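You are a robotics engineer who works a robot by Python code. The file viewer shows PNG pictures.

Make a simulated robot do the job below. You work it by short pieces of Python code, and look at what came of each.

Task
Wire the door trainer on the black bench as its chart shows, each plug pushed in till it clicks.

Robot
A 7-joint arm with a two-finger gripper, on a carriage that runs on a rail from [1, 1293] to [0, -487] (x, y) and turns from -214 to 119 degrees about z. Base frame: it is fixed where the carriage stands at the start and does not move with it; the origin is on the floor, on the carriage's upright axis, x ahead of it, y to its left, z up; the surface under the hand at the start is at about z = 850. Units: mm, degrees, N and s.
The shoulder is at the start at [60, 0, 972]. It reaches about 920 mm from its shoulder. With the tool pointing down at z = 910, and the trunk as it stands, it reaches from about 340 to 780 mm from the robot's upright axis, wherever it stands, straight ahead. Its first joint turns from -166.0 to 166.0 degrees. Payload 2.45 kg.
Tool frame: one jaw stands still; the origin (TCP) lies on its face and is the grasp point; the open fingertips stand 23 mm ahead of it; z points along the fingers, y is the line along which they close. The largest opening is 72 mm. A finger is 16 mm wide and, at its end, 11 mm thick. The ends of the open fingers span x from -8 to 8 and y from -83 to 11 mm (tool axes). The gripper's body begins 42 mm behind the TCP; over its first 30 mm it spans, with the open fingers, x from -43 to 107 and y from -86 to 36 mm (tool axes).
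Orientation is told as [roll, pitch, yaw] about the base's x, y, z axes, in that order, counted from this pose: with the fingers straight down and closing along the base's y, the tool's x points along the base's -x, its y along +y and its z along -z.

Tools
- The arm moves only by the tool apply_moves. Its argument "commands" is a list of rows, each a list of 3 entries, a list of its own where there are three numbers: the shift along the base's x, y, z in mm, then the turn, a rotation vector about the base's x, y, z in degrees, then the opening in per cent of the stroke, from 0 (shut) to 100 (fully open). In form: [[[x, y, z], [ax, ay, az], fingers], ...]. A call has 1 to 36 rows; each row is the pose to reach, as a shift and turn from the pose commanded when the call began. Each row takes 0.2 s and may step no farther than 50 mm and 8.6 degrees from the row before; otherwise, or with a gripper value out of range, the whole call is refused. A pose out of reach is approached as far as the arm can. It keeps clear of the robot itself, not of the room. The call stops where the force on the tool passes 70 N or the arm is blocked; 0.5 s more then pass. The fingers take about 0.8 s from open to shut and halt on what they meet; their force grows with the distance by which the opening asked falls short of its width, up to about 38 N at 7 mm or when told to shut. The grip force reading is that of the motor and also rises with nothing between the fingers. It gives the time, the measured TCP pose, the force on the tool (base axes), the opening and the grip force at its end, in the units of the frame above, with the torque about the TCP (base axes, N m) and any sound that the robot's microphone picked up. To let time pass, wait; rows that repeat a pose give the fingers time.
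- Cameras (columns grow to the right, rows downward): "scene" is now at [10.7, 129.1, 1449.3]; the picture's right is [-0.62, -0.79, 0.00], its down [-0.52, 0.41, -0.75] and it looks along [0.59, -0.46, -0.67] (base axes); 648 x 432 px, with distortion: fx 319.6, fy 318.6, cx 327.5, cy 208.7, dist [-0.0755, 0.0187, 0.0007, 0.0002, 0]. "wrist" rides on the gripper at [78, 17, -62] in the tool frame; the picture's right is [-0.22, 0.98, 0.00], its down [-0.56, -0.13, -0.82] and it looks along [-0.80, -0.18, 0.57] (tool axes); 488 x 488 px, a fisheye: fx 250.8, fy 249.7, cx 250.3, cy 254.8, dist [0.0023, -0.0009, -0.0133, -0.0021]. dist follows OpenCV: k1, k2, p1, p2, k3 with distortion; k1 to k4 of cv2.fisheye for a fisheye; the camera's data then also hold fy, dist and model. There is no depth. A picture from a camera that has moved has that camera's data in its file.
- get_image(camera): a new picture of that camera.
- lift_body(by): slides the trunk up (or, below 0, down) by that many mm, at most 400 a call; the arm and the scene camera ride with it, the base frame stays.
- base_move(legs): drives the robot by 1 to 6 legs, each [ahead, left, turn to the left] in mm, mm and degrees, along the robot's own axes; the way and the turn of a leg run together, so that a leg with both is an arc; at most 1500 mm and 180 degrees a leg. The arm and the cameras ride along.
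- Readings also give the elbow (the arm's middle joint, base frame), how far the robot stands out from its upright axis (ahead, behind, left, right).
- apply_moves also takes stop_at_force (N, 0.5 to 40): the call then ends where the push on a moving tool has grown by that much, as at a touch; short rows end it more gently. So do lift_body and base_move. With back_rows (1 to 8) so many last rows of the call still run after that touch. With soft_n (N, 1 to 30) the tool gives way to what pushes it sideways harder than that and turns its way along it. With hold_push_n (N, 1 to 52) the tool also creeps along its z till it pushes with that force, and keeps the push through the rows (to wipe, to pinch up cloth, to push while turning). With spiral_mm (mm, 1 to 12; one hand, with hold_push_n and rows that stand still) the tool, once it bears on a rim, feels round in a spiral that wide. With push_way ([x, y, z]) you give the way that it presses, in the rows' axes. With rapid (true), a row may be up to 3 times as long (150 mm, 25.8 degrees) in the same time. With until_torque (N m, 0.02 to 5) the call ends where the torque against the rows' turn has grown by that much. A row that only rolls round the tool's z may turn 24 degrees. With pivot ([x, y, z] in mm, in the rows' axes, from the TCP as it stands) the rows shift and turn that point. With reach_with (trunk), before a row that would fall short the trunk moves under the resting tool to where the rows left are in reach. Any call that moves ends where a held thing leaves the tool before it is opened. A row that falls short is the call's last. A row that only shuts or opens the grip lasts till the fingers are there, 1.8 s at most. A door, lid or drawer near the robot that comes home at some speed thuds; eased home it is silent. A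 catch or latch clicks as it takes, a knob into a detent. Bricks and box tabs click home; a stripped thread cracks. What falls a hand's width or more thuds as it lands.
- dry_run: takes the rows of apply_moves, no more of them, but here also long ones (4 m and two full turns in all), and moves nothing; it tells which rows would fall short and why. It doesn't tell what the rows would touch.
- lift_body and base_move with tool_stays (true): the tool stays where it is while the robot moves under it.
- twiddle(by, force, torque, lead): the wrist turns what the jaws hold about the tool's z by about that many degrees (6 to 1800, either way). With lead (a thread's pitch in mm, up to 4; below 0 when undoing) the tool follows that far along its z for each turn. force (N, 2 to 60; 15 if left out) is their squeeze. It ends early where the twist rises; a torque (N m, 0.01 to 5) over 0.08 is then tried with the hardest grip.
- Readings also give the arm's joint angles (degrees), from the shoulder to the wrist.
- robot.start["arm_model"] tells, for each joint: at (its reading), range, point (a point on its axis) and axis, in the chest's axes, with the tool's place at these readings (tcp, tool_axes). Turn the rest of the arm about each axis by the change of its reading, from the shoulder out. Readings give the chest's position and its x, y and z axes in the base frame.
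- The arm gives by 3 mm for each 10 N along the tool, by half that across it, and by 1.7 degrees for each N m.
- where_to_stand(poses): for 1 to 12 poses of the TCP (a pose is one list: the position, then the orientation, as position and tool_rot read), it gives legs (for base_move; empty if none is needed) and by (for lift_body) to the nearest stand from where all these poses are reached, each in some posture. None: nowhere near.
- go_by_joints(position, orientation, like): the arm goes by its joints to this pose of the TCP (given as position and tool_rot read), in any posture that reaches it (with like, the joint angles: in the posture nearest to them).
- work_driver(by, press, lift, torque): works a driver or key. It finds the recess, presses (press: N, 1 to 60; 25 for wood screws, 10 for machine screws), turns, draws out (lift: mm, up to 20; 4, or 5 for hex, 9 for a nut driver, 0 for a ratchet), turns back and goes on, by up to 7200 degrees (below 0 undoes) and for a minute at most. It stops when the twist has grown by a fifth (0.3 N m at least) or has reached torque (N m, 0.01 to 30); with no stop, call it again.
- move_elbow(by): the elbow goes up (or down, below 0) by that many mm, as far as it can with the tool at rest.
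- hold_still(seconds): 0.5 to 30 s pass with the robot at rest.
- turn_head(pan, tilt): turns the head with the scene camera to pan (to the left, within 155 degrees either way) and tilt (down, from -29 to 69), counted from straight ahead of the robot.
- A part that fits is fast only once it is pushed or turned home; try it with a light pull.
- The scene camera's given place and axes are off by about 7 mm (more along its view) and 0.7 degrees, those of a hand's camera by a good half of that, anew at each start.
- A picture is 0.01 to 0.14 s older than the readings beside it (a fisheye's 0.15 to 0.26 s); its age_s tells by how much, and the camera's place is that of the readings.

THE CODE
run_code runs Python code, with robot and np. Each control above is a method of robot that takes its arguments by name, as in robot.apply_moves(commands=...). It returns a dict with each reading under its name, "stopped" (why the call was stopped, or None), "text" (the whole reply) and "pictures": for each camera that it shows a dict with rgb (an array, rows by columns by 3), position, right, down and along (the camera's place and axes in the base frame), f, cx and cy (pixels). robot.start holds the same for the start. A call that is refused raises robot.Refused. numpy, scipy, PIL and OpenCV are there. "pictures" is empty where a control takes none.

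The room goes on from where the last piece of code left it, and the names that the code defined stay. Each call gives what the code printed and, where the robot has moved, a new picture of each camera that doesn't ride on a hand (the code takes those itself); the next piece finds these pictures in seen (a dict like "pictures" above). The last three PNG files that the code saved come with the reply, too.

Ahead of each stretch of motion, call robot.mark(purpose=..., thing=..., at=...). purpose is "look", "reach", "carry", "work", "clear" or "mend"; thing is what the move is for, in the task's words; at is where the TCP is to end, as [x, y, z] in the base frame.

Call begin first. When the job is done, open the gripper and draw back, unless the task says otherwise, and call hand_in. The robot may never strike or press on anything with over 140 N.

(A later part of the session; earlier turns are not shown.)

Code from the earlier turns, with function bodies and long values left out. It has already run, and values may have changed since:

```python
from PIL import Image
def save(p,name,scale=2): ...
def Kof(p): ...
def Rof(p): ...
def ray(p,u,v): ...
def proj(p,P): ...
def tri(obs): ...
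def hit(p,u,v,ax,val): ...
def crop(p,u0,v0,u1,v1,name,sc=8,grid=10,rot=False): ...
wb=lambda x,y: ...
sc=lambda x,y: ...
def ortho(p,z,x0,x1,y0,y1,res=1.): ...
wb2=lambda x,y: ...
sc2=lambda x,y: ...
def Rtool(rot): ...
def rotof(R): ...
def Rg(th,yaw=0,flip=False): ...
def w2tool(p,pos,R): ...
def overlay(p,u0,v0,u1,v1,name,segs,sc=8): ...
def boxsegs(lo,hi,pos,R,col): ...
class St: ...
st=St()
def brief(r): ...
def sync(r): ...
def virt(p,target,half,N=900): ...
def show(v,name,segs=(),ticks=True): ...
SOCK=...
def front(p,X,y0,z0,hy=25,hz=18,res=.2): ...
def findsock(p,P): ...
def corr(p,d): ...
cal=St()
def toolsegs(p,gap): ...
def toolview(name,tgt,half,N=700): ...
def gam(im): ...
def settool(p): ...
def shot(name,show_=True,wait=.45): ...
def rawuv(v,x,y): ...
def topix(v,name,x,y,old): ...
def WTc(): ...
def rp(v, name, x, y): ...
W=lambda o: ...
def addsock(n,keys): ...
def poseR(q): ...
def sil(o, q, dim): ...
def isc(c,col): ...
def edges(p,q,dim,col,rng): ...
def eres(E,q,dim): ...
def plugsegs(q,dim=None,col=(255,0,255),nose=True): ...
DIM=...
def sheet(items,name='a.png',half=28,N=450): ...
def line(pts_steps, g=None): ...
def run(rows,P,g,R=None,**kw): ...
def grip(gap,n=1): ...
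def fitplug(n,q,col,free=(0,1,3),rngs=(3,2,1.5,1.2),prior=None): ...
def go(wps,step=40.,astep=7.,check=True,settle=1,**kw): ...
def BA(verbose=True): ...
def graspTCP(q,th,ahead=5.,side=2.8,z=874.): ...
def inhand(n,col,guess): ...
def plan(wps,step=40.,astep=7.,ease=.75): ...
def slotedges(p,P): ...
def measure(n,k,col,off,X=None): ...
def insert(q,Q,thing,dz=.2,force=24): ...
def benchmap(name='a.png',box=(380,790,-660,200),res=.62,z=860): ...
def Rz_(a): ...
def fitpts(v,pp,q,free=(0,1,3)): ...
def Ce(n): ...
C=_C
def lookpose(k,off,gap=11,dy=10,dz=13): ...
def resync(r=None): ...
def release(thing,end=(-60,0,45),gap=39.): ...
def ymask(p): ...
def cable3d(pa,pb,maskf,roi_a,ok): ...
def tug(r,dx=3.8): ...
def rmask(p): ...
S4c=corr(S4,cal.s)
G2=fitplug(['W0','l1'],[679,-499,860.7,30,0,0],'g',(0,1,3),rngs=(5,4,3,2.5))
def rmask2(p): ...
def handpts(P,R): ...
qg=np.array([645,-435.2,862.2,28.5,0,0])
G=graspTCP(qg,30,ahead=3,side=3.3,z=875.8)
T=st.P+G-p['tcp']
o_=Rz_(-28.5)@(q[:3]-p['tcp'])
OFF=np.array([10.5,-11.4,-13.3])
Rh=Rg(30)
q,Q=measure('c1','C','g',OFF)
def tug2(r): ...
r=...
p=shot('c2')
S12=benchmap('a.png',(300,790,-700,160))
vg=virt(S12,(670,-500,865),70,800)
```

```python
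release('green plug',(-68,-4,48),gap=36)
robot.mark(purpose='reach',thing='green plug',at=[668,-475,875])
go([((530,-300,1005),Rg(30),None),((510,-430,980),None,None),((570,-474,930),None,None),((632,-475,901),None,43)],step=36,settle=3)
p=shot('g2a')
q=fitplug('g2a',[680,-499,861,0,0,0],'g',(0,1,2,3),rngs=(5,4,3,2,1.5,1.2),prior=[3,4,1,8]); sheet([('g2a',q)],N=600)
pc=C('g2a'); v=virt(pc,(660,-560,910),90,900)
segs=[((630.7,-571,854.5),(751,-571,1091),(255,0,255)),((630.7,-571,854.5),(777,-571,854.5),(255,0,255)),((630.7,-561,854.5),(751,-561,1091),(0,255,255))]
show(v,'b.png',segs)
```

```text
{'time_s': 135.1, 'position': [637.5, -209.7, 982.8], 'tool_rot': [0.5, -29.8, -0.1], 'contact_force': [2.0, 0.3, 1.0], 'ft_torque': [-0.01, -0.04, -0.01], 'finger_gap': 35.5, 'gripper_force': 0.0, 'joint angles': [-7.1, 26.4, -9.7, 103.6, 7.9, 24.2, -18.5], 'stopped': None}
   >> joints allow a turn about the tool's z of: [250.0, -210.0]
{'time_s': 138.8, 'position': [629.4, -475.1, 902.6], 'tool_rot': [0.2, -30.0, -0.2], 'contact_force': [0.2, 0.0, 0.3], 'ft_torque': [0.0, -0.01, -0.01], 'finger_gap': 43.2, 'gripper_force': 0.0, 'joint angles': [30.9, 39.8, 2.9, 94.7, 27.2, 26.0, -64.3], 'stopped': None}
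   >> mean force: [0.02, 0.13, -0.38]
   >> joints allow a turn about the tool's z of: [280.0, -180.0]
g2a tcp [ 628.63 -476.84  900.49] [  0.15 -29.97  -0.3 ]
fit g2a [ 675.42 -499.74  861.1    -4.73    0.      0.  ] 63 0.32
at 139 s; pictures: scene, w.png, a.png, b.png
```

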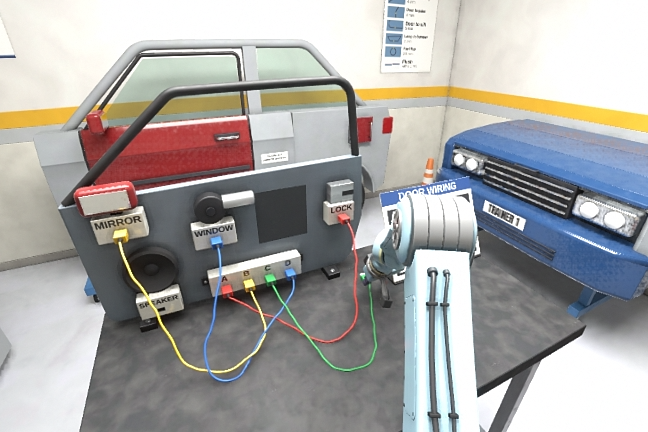

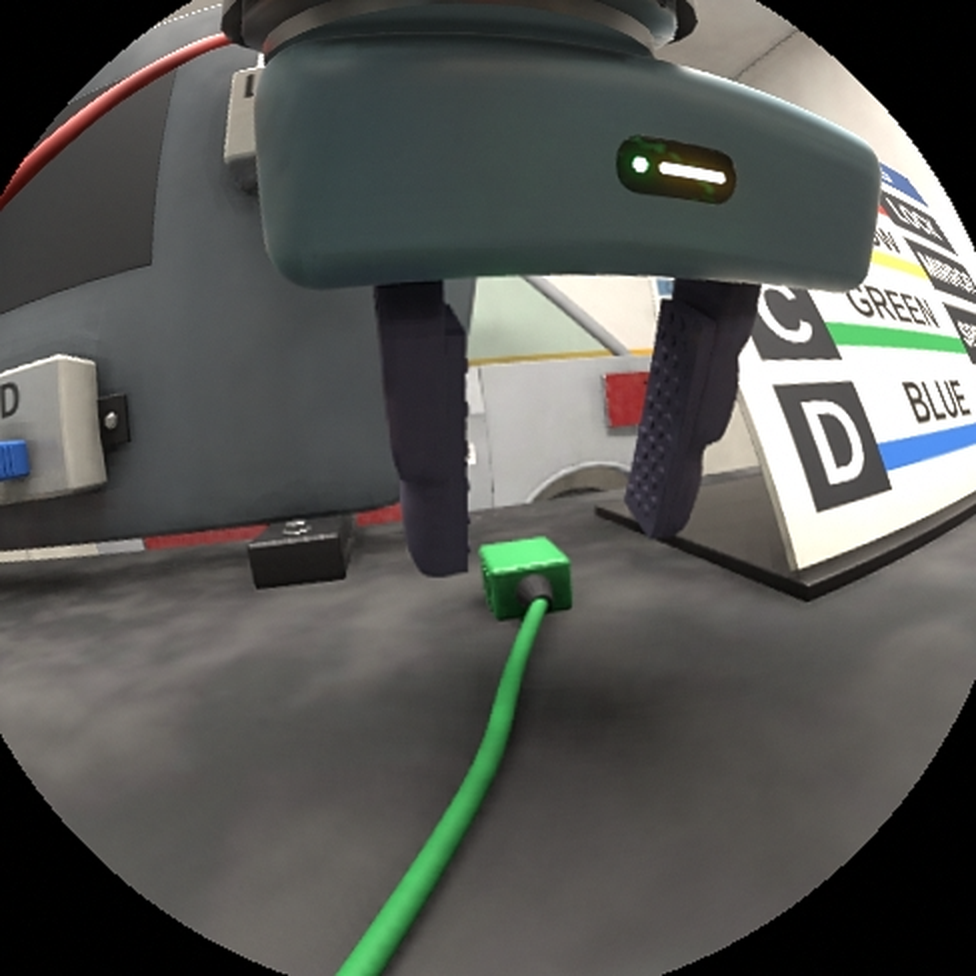

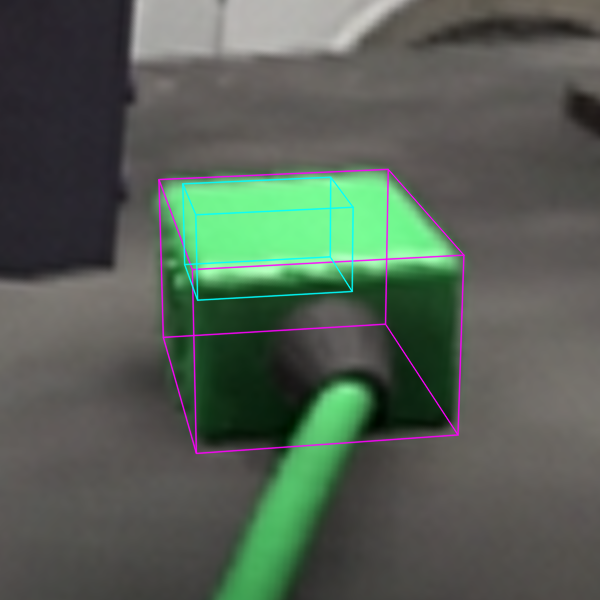

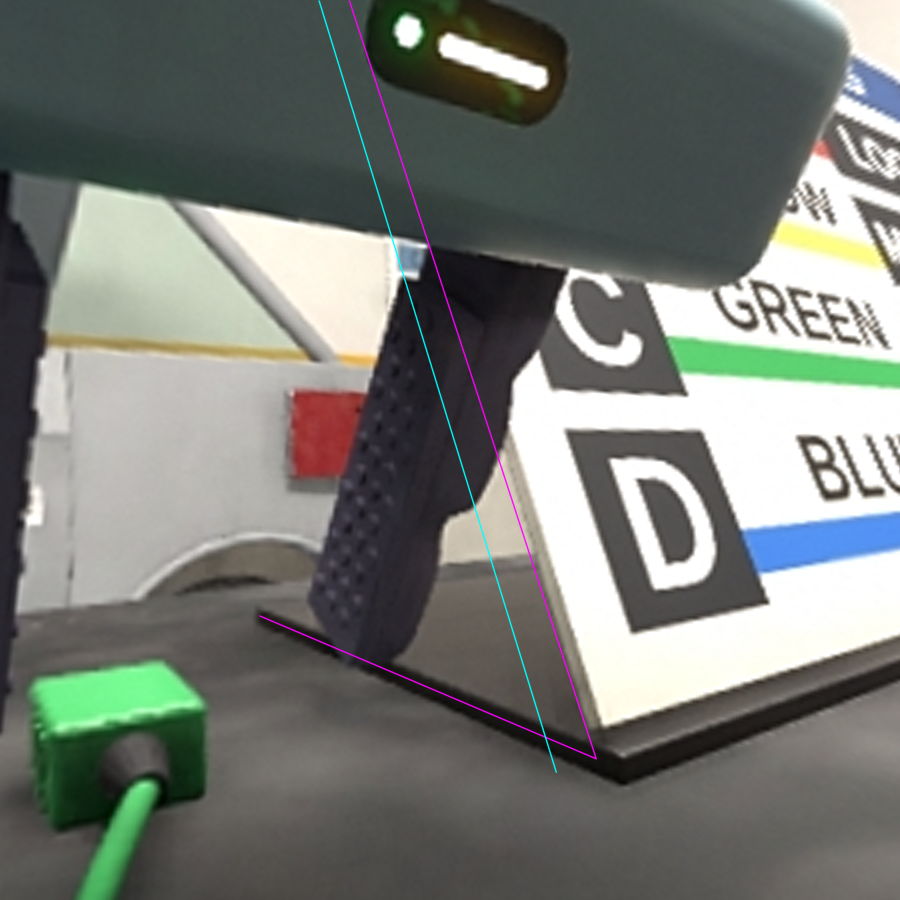

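```python
qg=np.array([676.3,-499.9,861,-4.7,0,0]); G=graspTCP(qg,30,ahead=3.5,side=11,z=874.6); print(G)
T=st.P+G-p['tcp']
r=go([(T+[-5,.4,4],Rg(30,-4.5),None),(T,None,None)],step=4.6,astep=1.5,settle=0,stop_at_force=4)
p=shot('g2b',False); q=fitplug('g2b',qg,'g',(0,1,2),prior=[2,2,2]); o_=Rz_(4.7)@(q[:3]-p['tcp']); print(o_)
if not r['stopped'] and -15.3<o_[2] and 5<o_[0]<16:
    run([[[0,0,0],[0,0,0],x/72*100] for x in (34,25,0)],st.P,0.)
    p=shot('g2c'); gap=st.last['finger_gap']; yaw=np.degrees(np.arctan2(-p['R'][0,1],p['R'][1,1]))
    OFF=inhand('g2c','g',np.array([o_[0],-gap/2,o_[2]])); OFF[1]=-gap/2; print(rotof(Rz_(-yaw)@p['R']))
S13=corr(robot.get_image(camera='scene')['pictures']['scene'],cal.s)
def bmask(p):
    c=p['rgb'].astype(float); mx=c.max(2)+8
    return ((c[...,2]-c[...,0])/mx>.35)&(c[...,2]>110)
crop(S13,90,215,400,400,'b.png',4)
```

```text
[ 666.83598629 -476.47055512  874.6       ]
{'time_s': 141.7, 'position': [667.4, -476.1, 875.5], 'tool_rot': [0.3, -29.9, -4.6], 'contact_force': [0.9, 0.1, 0.5], 'ft_torque': [-0.01, -0.01, 0.04], 'finger_gap': 43.2, 'gripper_force': 0.0, 'joint angles': [25.5, 45.5, -1.6, 87.8, 27.3, 25.5, -57.1], 'stopped': None}
   >> joints allow a turn about the tool's z of: [270.0, -180.0]
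g2b tcp [ 668.69 -475.27  875.44] [  0.22 -29.9   -4.42]
fit g2b [ 677.93 -498.65  860.66   -4.7     0.      0.  ] 59 0.62
[ 11.12529662 -22.54958867 -14.78933882]
{'time_s': 142.8, 'position': [667.3, -476.2, 875.6], 'tool_rot': [0.3, -29.9, -4.6], 'contact_force': [0.2, -0.5, 0.2], 'ft_torque': [-0.02, 0.01, -0.03], 'finger_gap': 22.9, 'gripper_force': 38.2, 'joint angles': [25.5, 45.5, -1.6, 87.8, 27.3, 25.5, -57.1], 'stopped': None}
   >> mean force: [0.18, -0.1, -0.15]
   >> joints allow a turn about the tool's z of: [270.0, -180.0]
g2c tcp [ 668.68 -475.4   875.46] [  0.21 -29.91  -4.43]
fit g2c [ 681.6  -488.55  861.41   -4.33    0.      0.  ] 34 0.7
in hand [ 13.88 -12.14 -14.06] yaw -4.33
[  0.20757064 -29.9091558   -0.10350051]
at 143 s; pictures: scene, w.png, a.png, b.png
```

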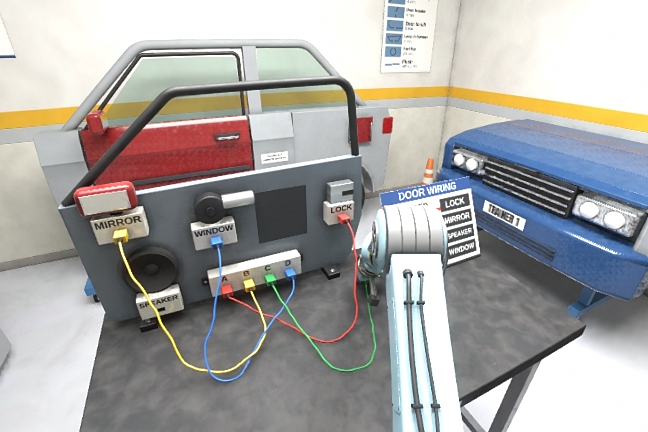

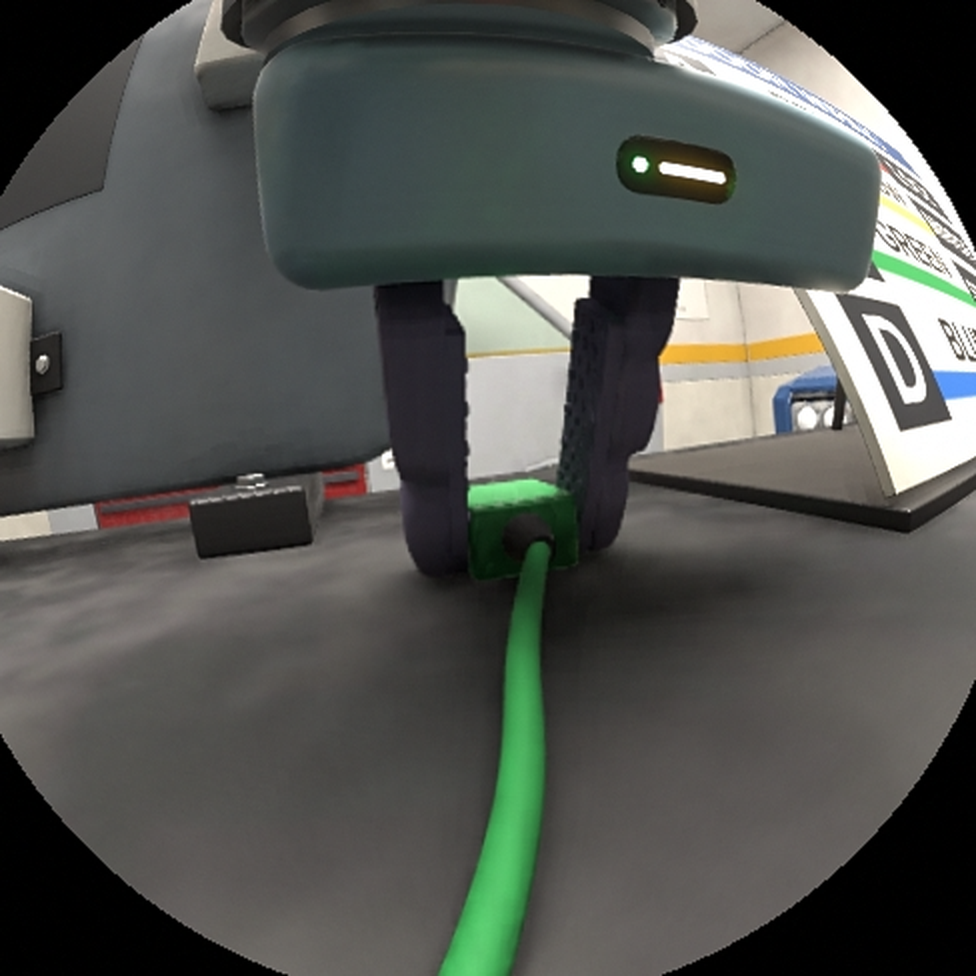

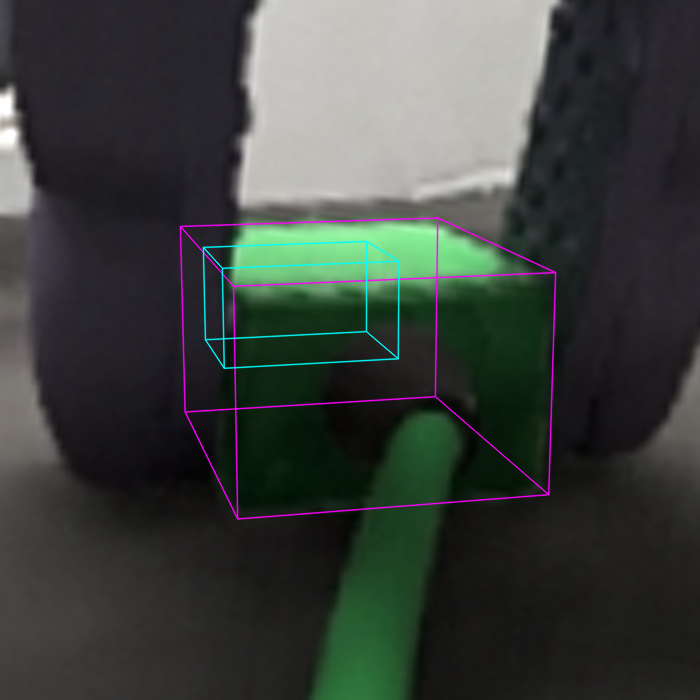

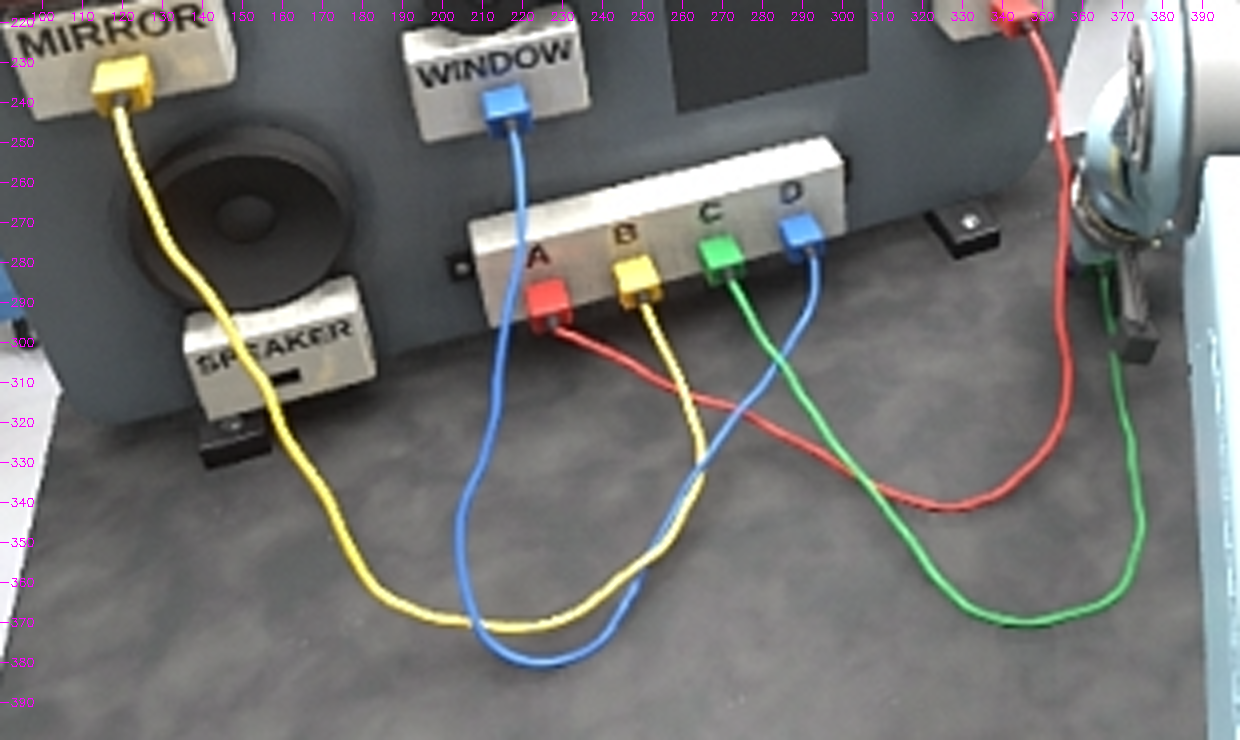

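```python
OFF=np.array([12,-11.45,-14.1]); Rh=Rg(30.1); LP=lookpose('SPK',OFF); print(LP)
robot.mark(purpose='carry',thing='green plug',at=[float(x) for x in SOCK['SPK']-OFF-[17,0,0]])
go([((610,-470,898),None,None),((510,-450,965),Rh,None),((455,-280,985),None,None),((450,-40,975),None,None),((500,80,925),None,None),((590,86,908),None,None)],step=39,settle=0); st.Rcmd=Rh
p=shot('s0',wait=0)
print(st.last['position'])
```

```text
[683.92943568  82.78534179 908.00315296]
{'time_s': 149.0, 'position': [588.6, 87.7, 907.0], 'tool_rot': [0.2, -29.6, -0.2], 'contact_force': [-0.1, 1.3, 0.5], 'ft_torque': [-0.02, -0.01, -0.03], 'finger_gap': 22.9, 'gripper_force': 37.8, 'joint angles': [-37.2, 37.3, -4.5, 98.5, -42.4, 26.9, 57.9], 'stopped': None}
   >> joints allow a turn about the tool's z of: [210.0, -250.0]
s0 tcp [587.57  85.72 907.57] [  0.2  -29.56  -0.17]
[588.6, 87.7, 907.0]
at 149 s; pictures: scene, w.png
```

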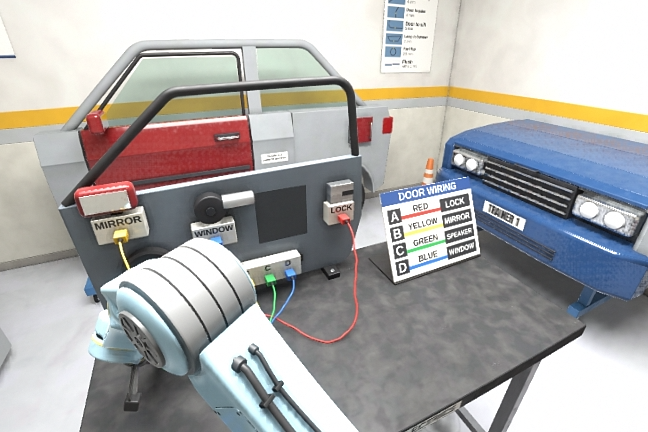

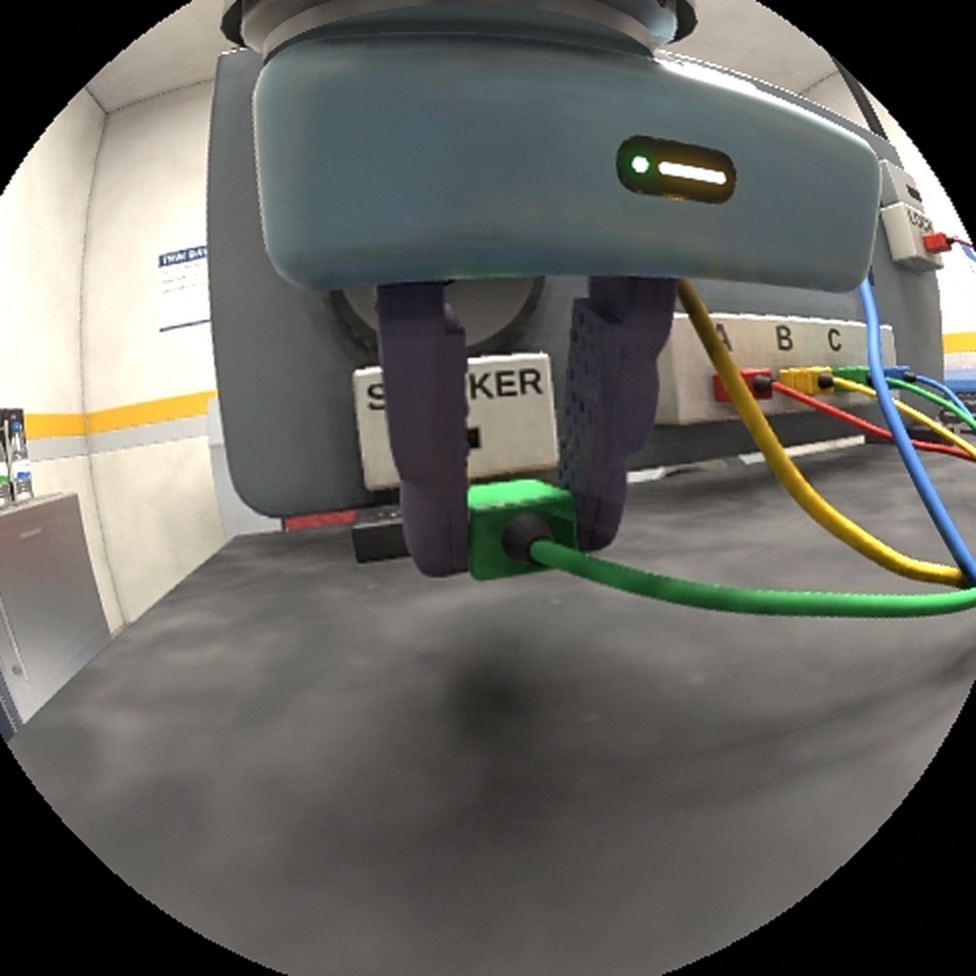

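```python
rows,P,g=line([(LP+[-6,0,0],5),(LP,3)]); rows+=[rows[-1]]*2
r=run(rows,P,g,stop_at_force=6)
p=shot('s1')
q,Q=measure('s1','SPK','g',OFF)
```

```text
{'time_s': 153.7, 'position': [682.4, 82.3, 908.1], 'tool_rot': [0.2, -29.6, -0.2], 'contact_force': [-0.8, -0.6, -0.5], 'ft_torque': [0.01, -0.02, -0.02], 'finger_gap': 22.9, 'gripper_force': 38.3, 'joint angles': [-27.0, 46.6, 3.1, 78.7, -40.7, 37.0, 42.7], 'stopped': None}
   >> mean force: [-0.26, -0.08, 0.1]
   >> joints allow a turn about the tool's z of: [210.0, -230.0]
s1 tcp [682.59  82.4  907.94] [  0.14 -29.6   -0.09]
fit s1 [694.94  70.95 893.85   0.     0.     0.  ] 51 0.79
plug-tcp [ 12.35 -11.45 -14.09] slot [733.93  61.59 906.7 ] vs model [ 0.    0.25 -0.2 ] 17.12 10.12 slot-plug [38.99 -9.36 12.85]
at 154 s; pictures: scene, w.png, a.png
```

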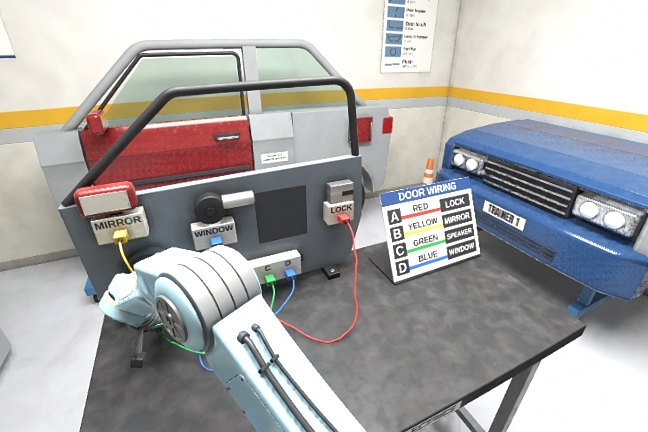

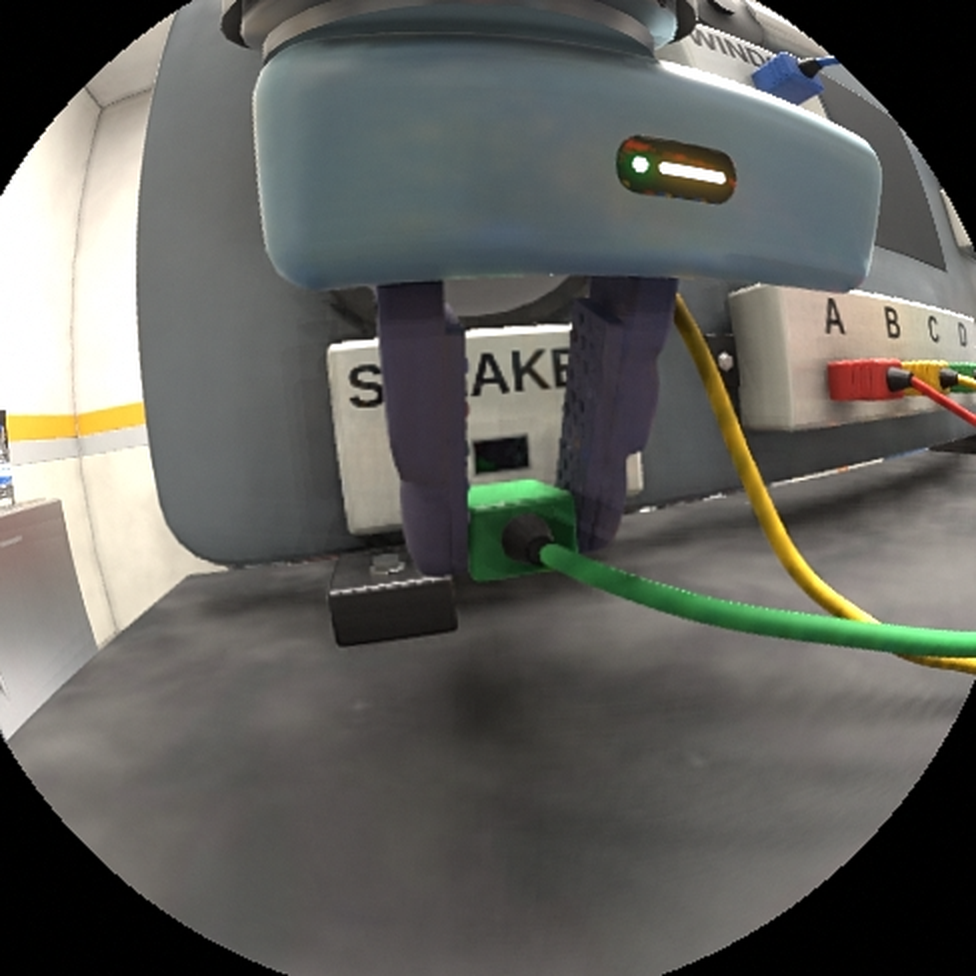

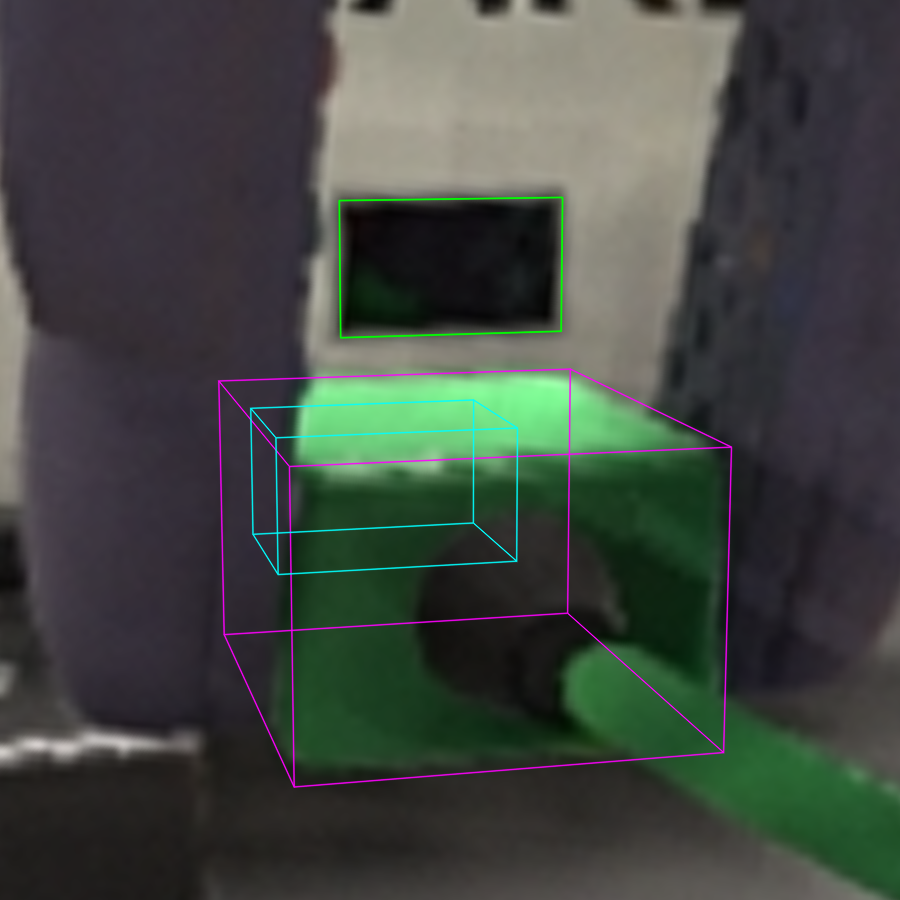

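```python
seat,r=insert(q,Q+[0,.3,0],'green plug into SPEAKER',dz=.5)
if 'snap' in r['text'] or 'click' in r['text']: r=tug2(r)
p=shot('s2')
```

```text
seat about [705.8  73.7 921.4]
{'time_s': 158.0, 'position': [704.2, 74.9, 922.1], 'tool_rot': [0.2, -29.0, -0.5], 'contact_force': [-23.5, -3.6, -0.6], 'ft_torque': [-0.02, 0.32, -0.23], 'finger_gap': 22.9, 'gripper_force': 37.8, 'joint angles': [-24.4, 48.4, 5.1, 72.2, -39.7, 42.4, 36.3], 'stopped': None}
   >> joints allow a turn about the tool's z of: [210.0, -220.0]
   >> heard: snap
beyond expected seat [-1.6  1.2  0.7]
{'time_s': 158.7, 'position': [703.4, 73.4, 921.1], 'tool_rot': [0.4, -30.3, 0.2], 'contact_force': [5.8, 2.4, -2.5], 'ft_torque': [0.06, -0.04, 0.15], 'finger_gap': 22.9, 'gripper_force': 37.8, 'joint angles': [-24.7, 47.5, 4.5, 74.3, -39.9, 39.4, 37.8], 'stopped': None}
   >> mean force: [6.15, 2.39, -1.13]
   >> joints allow a turn about the tool's z of: [210.0, -220.0]
came back by 0.8
s2 tcp [704.21  73.53 920.38] [  0.4  -30.29   0.22]
at 159 s; pictures: scene, w.png
```

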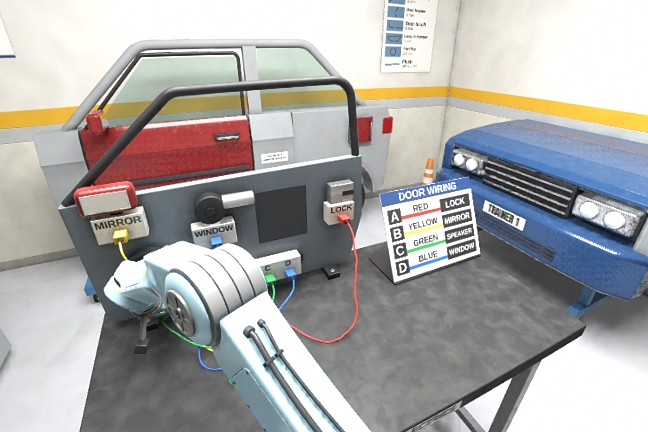

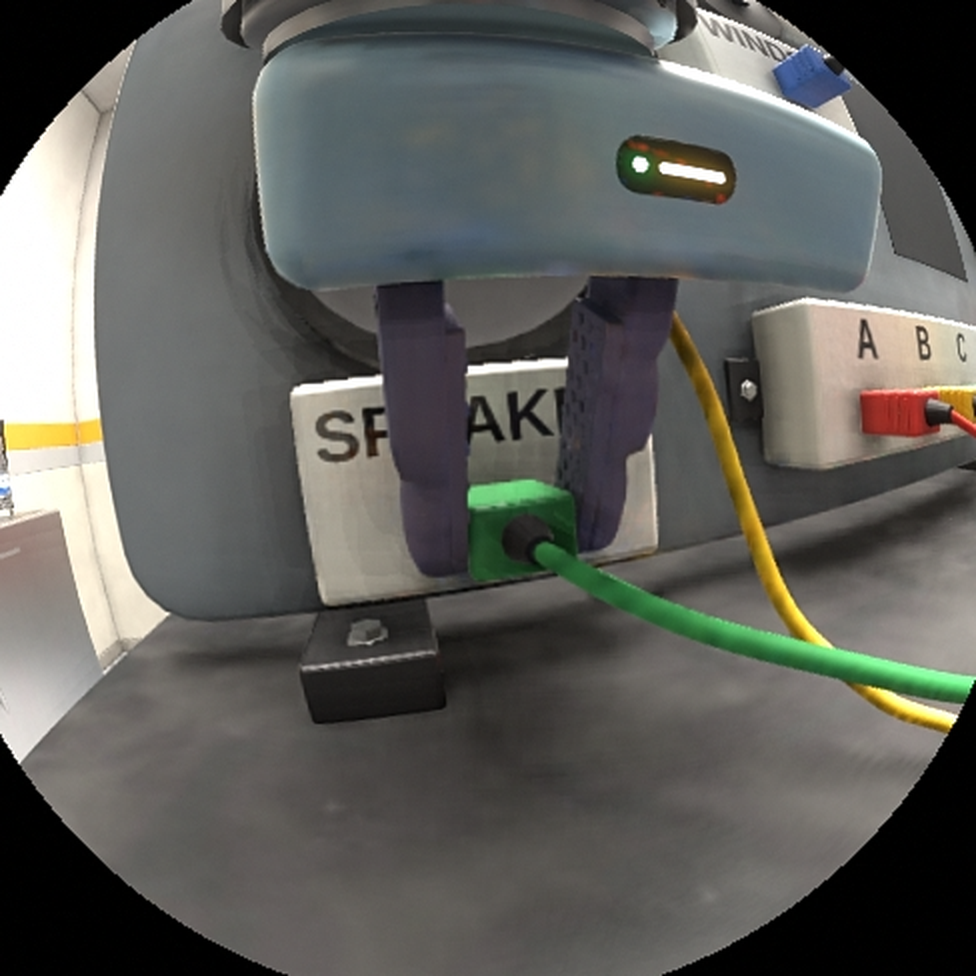

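```python
st.P=st.P-np.array(st.last['mean force'])*[.27,.2,.25]; st.R=st.Rcmd; b=st.P.copy(); E_=np.array([440,20,1030.])
robot.mark(purpose='clear',thing='green plug',at=[float(x) for x in E_])
g=36/72*100
rows=[[[.8,1,0],[0,0,0],g*.9],[[.8,3,0],[0,0,0],g],[[-6,4,10],[0,0,0],g],[[-22,5,26],[0,0,0],g],[[-48,6,36],[0,0,0],g],[[-82,6,42],[0,0,0],g],[[-120,4,48],[0,0,0],g],[[-160,-4,58],[0,0,0],60.],[[-198,-18,72],[0,0,0],75.],[[-230,-34,89],[0,0,0],90.],[[-252,-47,102],[0,0,0],100.]]
rows+=[[[float(x) for x in E_-b],[0,0,0],100.]]*2
print(robot.dry_run(commands=rows)['text'])
r=run(rows,E_,100.)
p=shot('end')
Se=corr(robot.get_image(camera='scene')['pictures']['scene'],cal.s); save(Se,'a.png',2.2)
pc=C('end'); T_=[]
for k in ('A','B','C','D','LOCK','MIR','SPK','WIN'):
    q=np.r_[SOCK[k]-[DIM[0]/2+2.5,0,0],0,0,0]; cam=Se if k=='LOCK' else pc
    T_.append(show(virt(cam,q[:3],40,330),None,plugsegs(q,nose=False)))
Image.fromarray(np.vstack([np.hstack(T_[:4]),np.hstack(T_[4:])])).save('b.png')
```

```text
every row is in reach
{'time_s': 161.6, 'position': [440.1, 19.5, 1028.8], 'tool_rot': [0.4, -30.1, -0.2], 'contact_force': [0.5, 0.2, -0.6], 'ft_torque': [0.02, -0.05, -0.03], 'finger_gap': 72.1, 'gripper_force': 0.0, 'joint angles': [-40.0, 8.5, -1.6, 121.8, -46.1, 35.4, 58.6], 'stopped': None}
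   >> joints allow a turn about the tool's z of: [120.0, -240.0]
end tcp [ 441.18   19.74 1028.77] [  0.23 -30.21  -0.07]
at 162 s; pictures: scene, w.png, a.png, b.png
```

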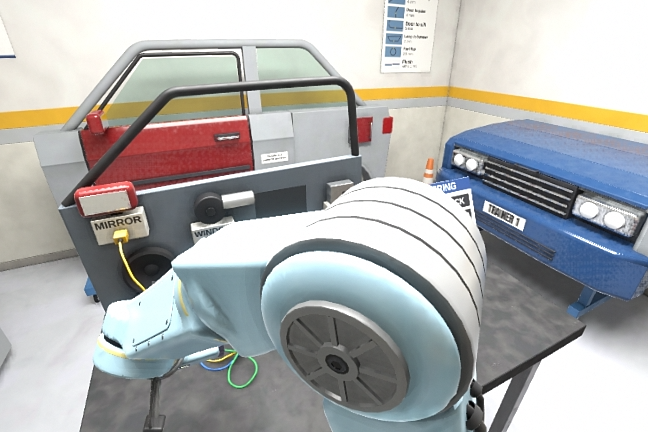

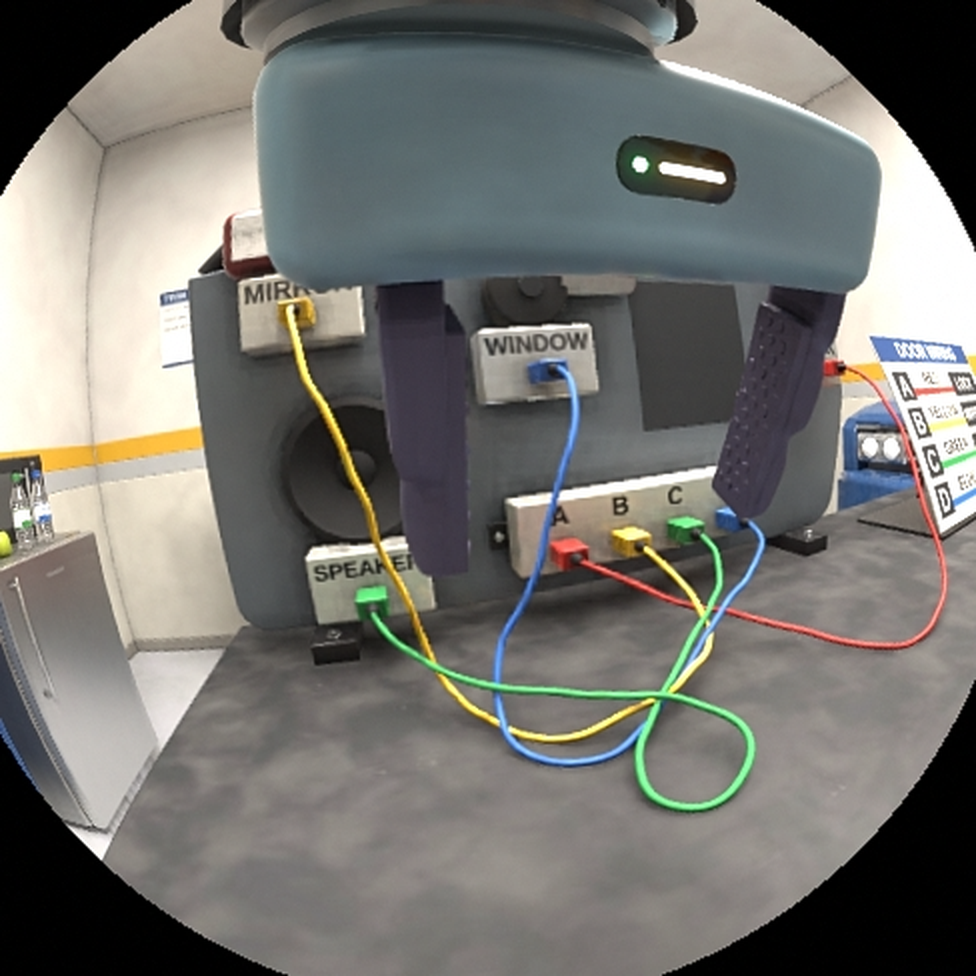

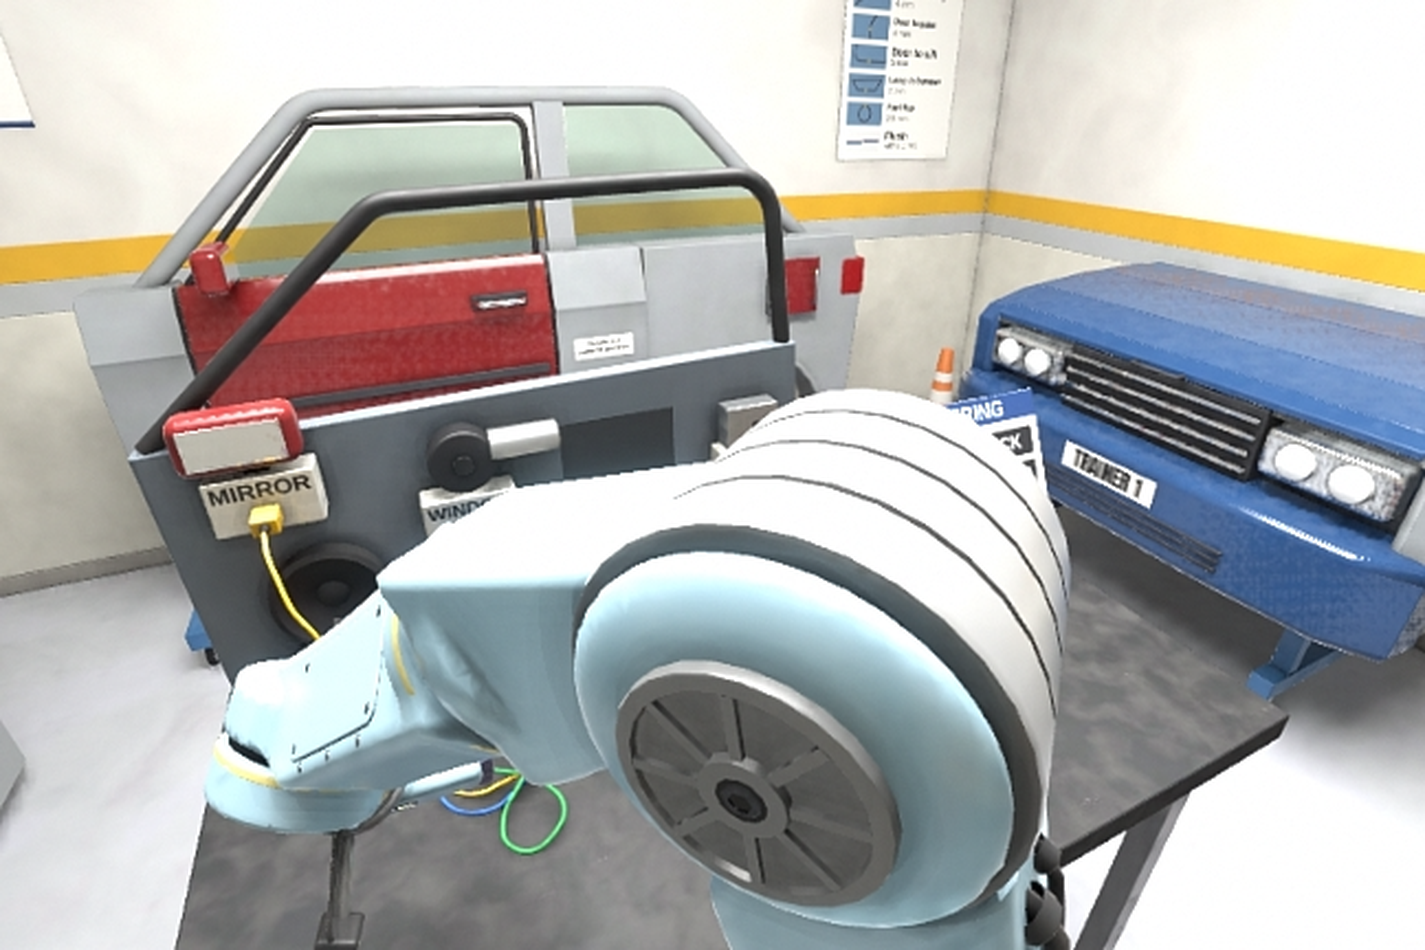

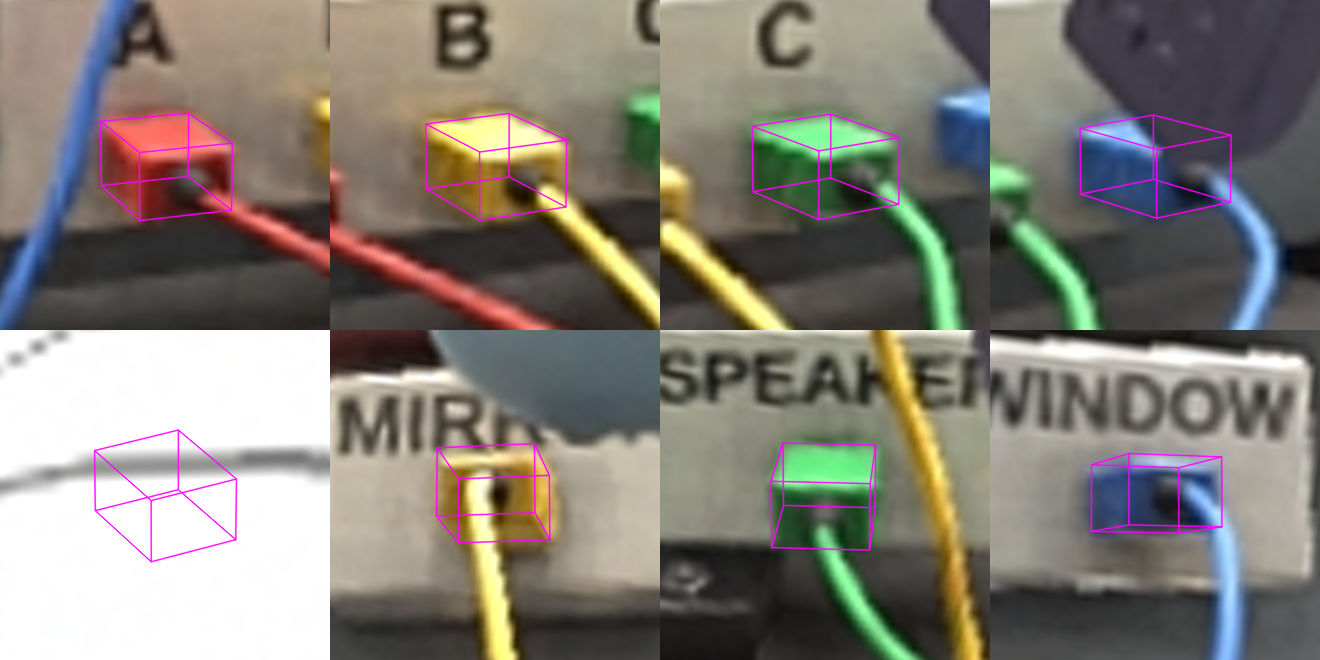

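```python
qm=np.r_[SOCK['MIR']-[DIM[0]/2+2.5,0,0],0,0,0]; ql=np.r_[SOCK['LOCK']-[DIM[0]/2+2.5,0,0],0,0,0]
T_=[show(virt(c,q[:3],45,400),None,plugsegs(q,nose=False)) for c,q in [(S4c,qm),(Se,qm),(C('bm1'),ql),(C('s0'),ql),(C('end'),ql),(C('g1a'),qm)]]
Image.fromarray(np.vstack([np.hstack(T_[:3]),np.hstack(T_[3:])])).save('a.png')
```

```text
at 162 s; pictures: a.png
```

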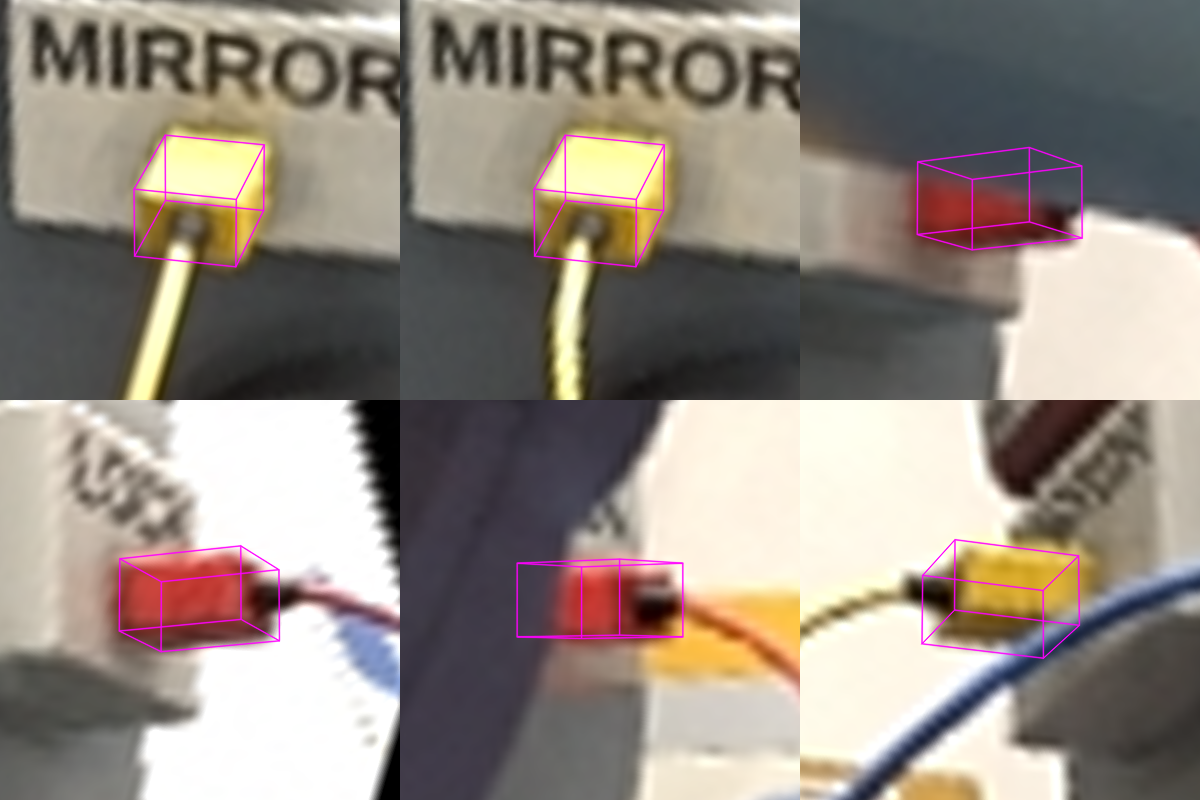

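Request:
hand_in()

```text
Handed in.
```

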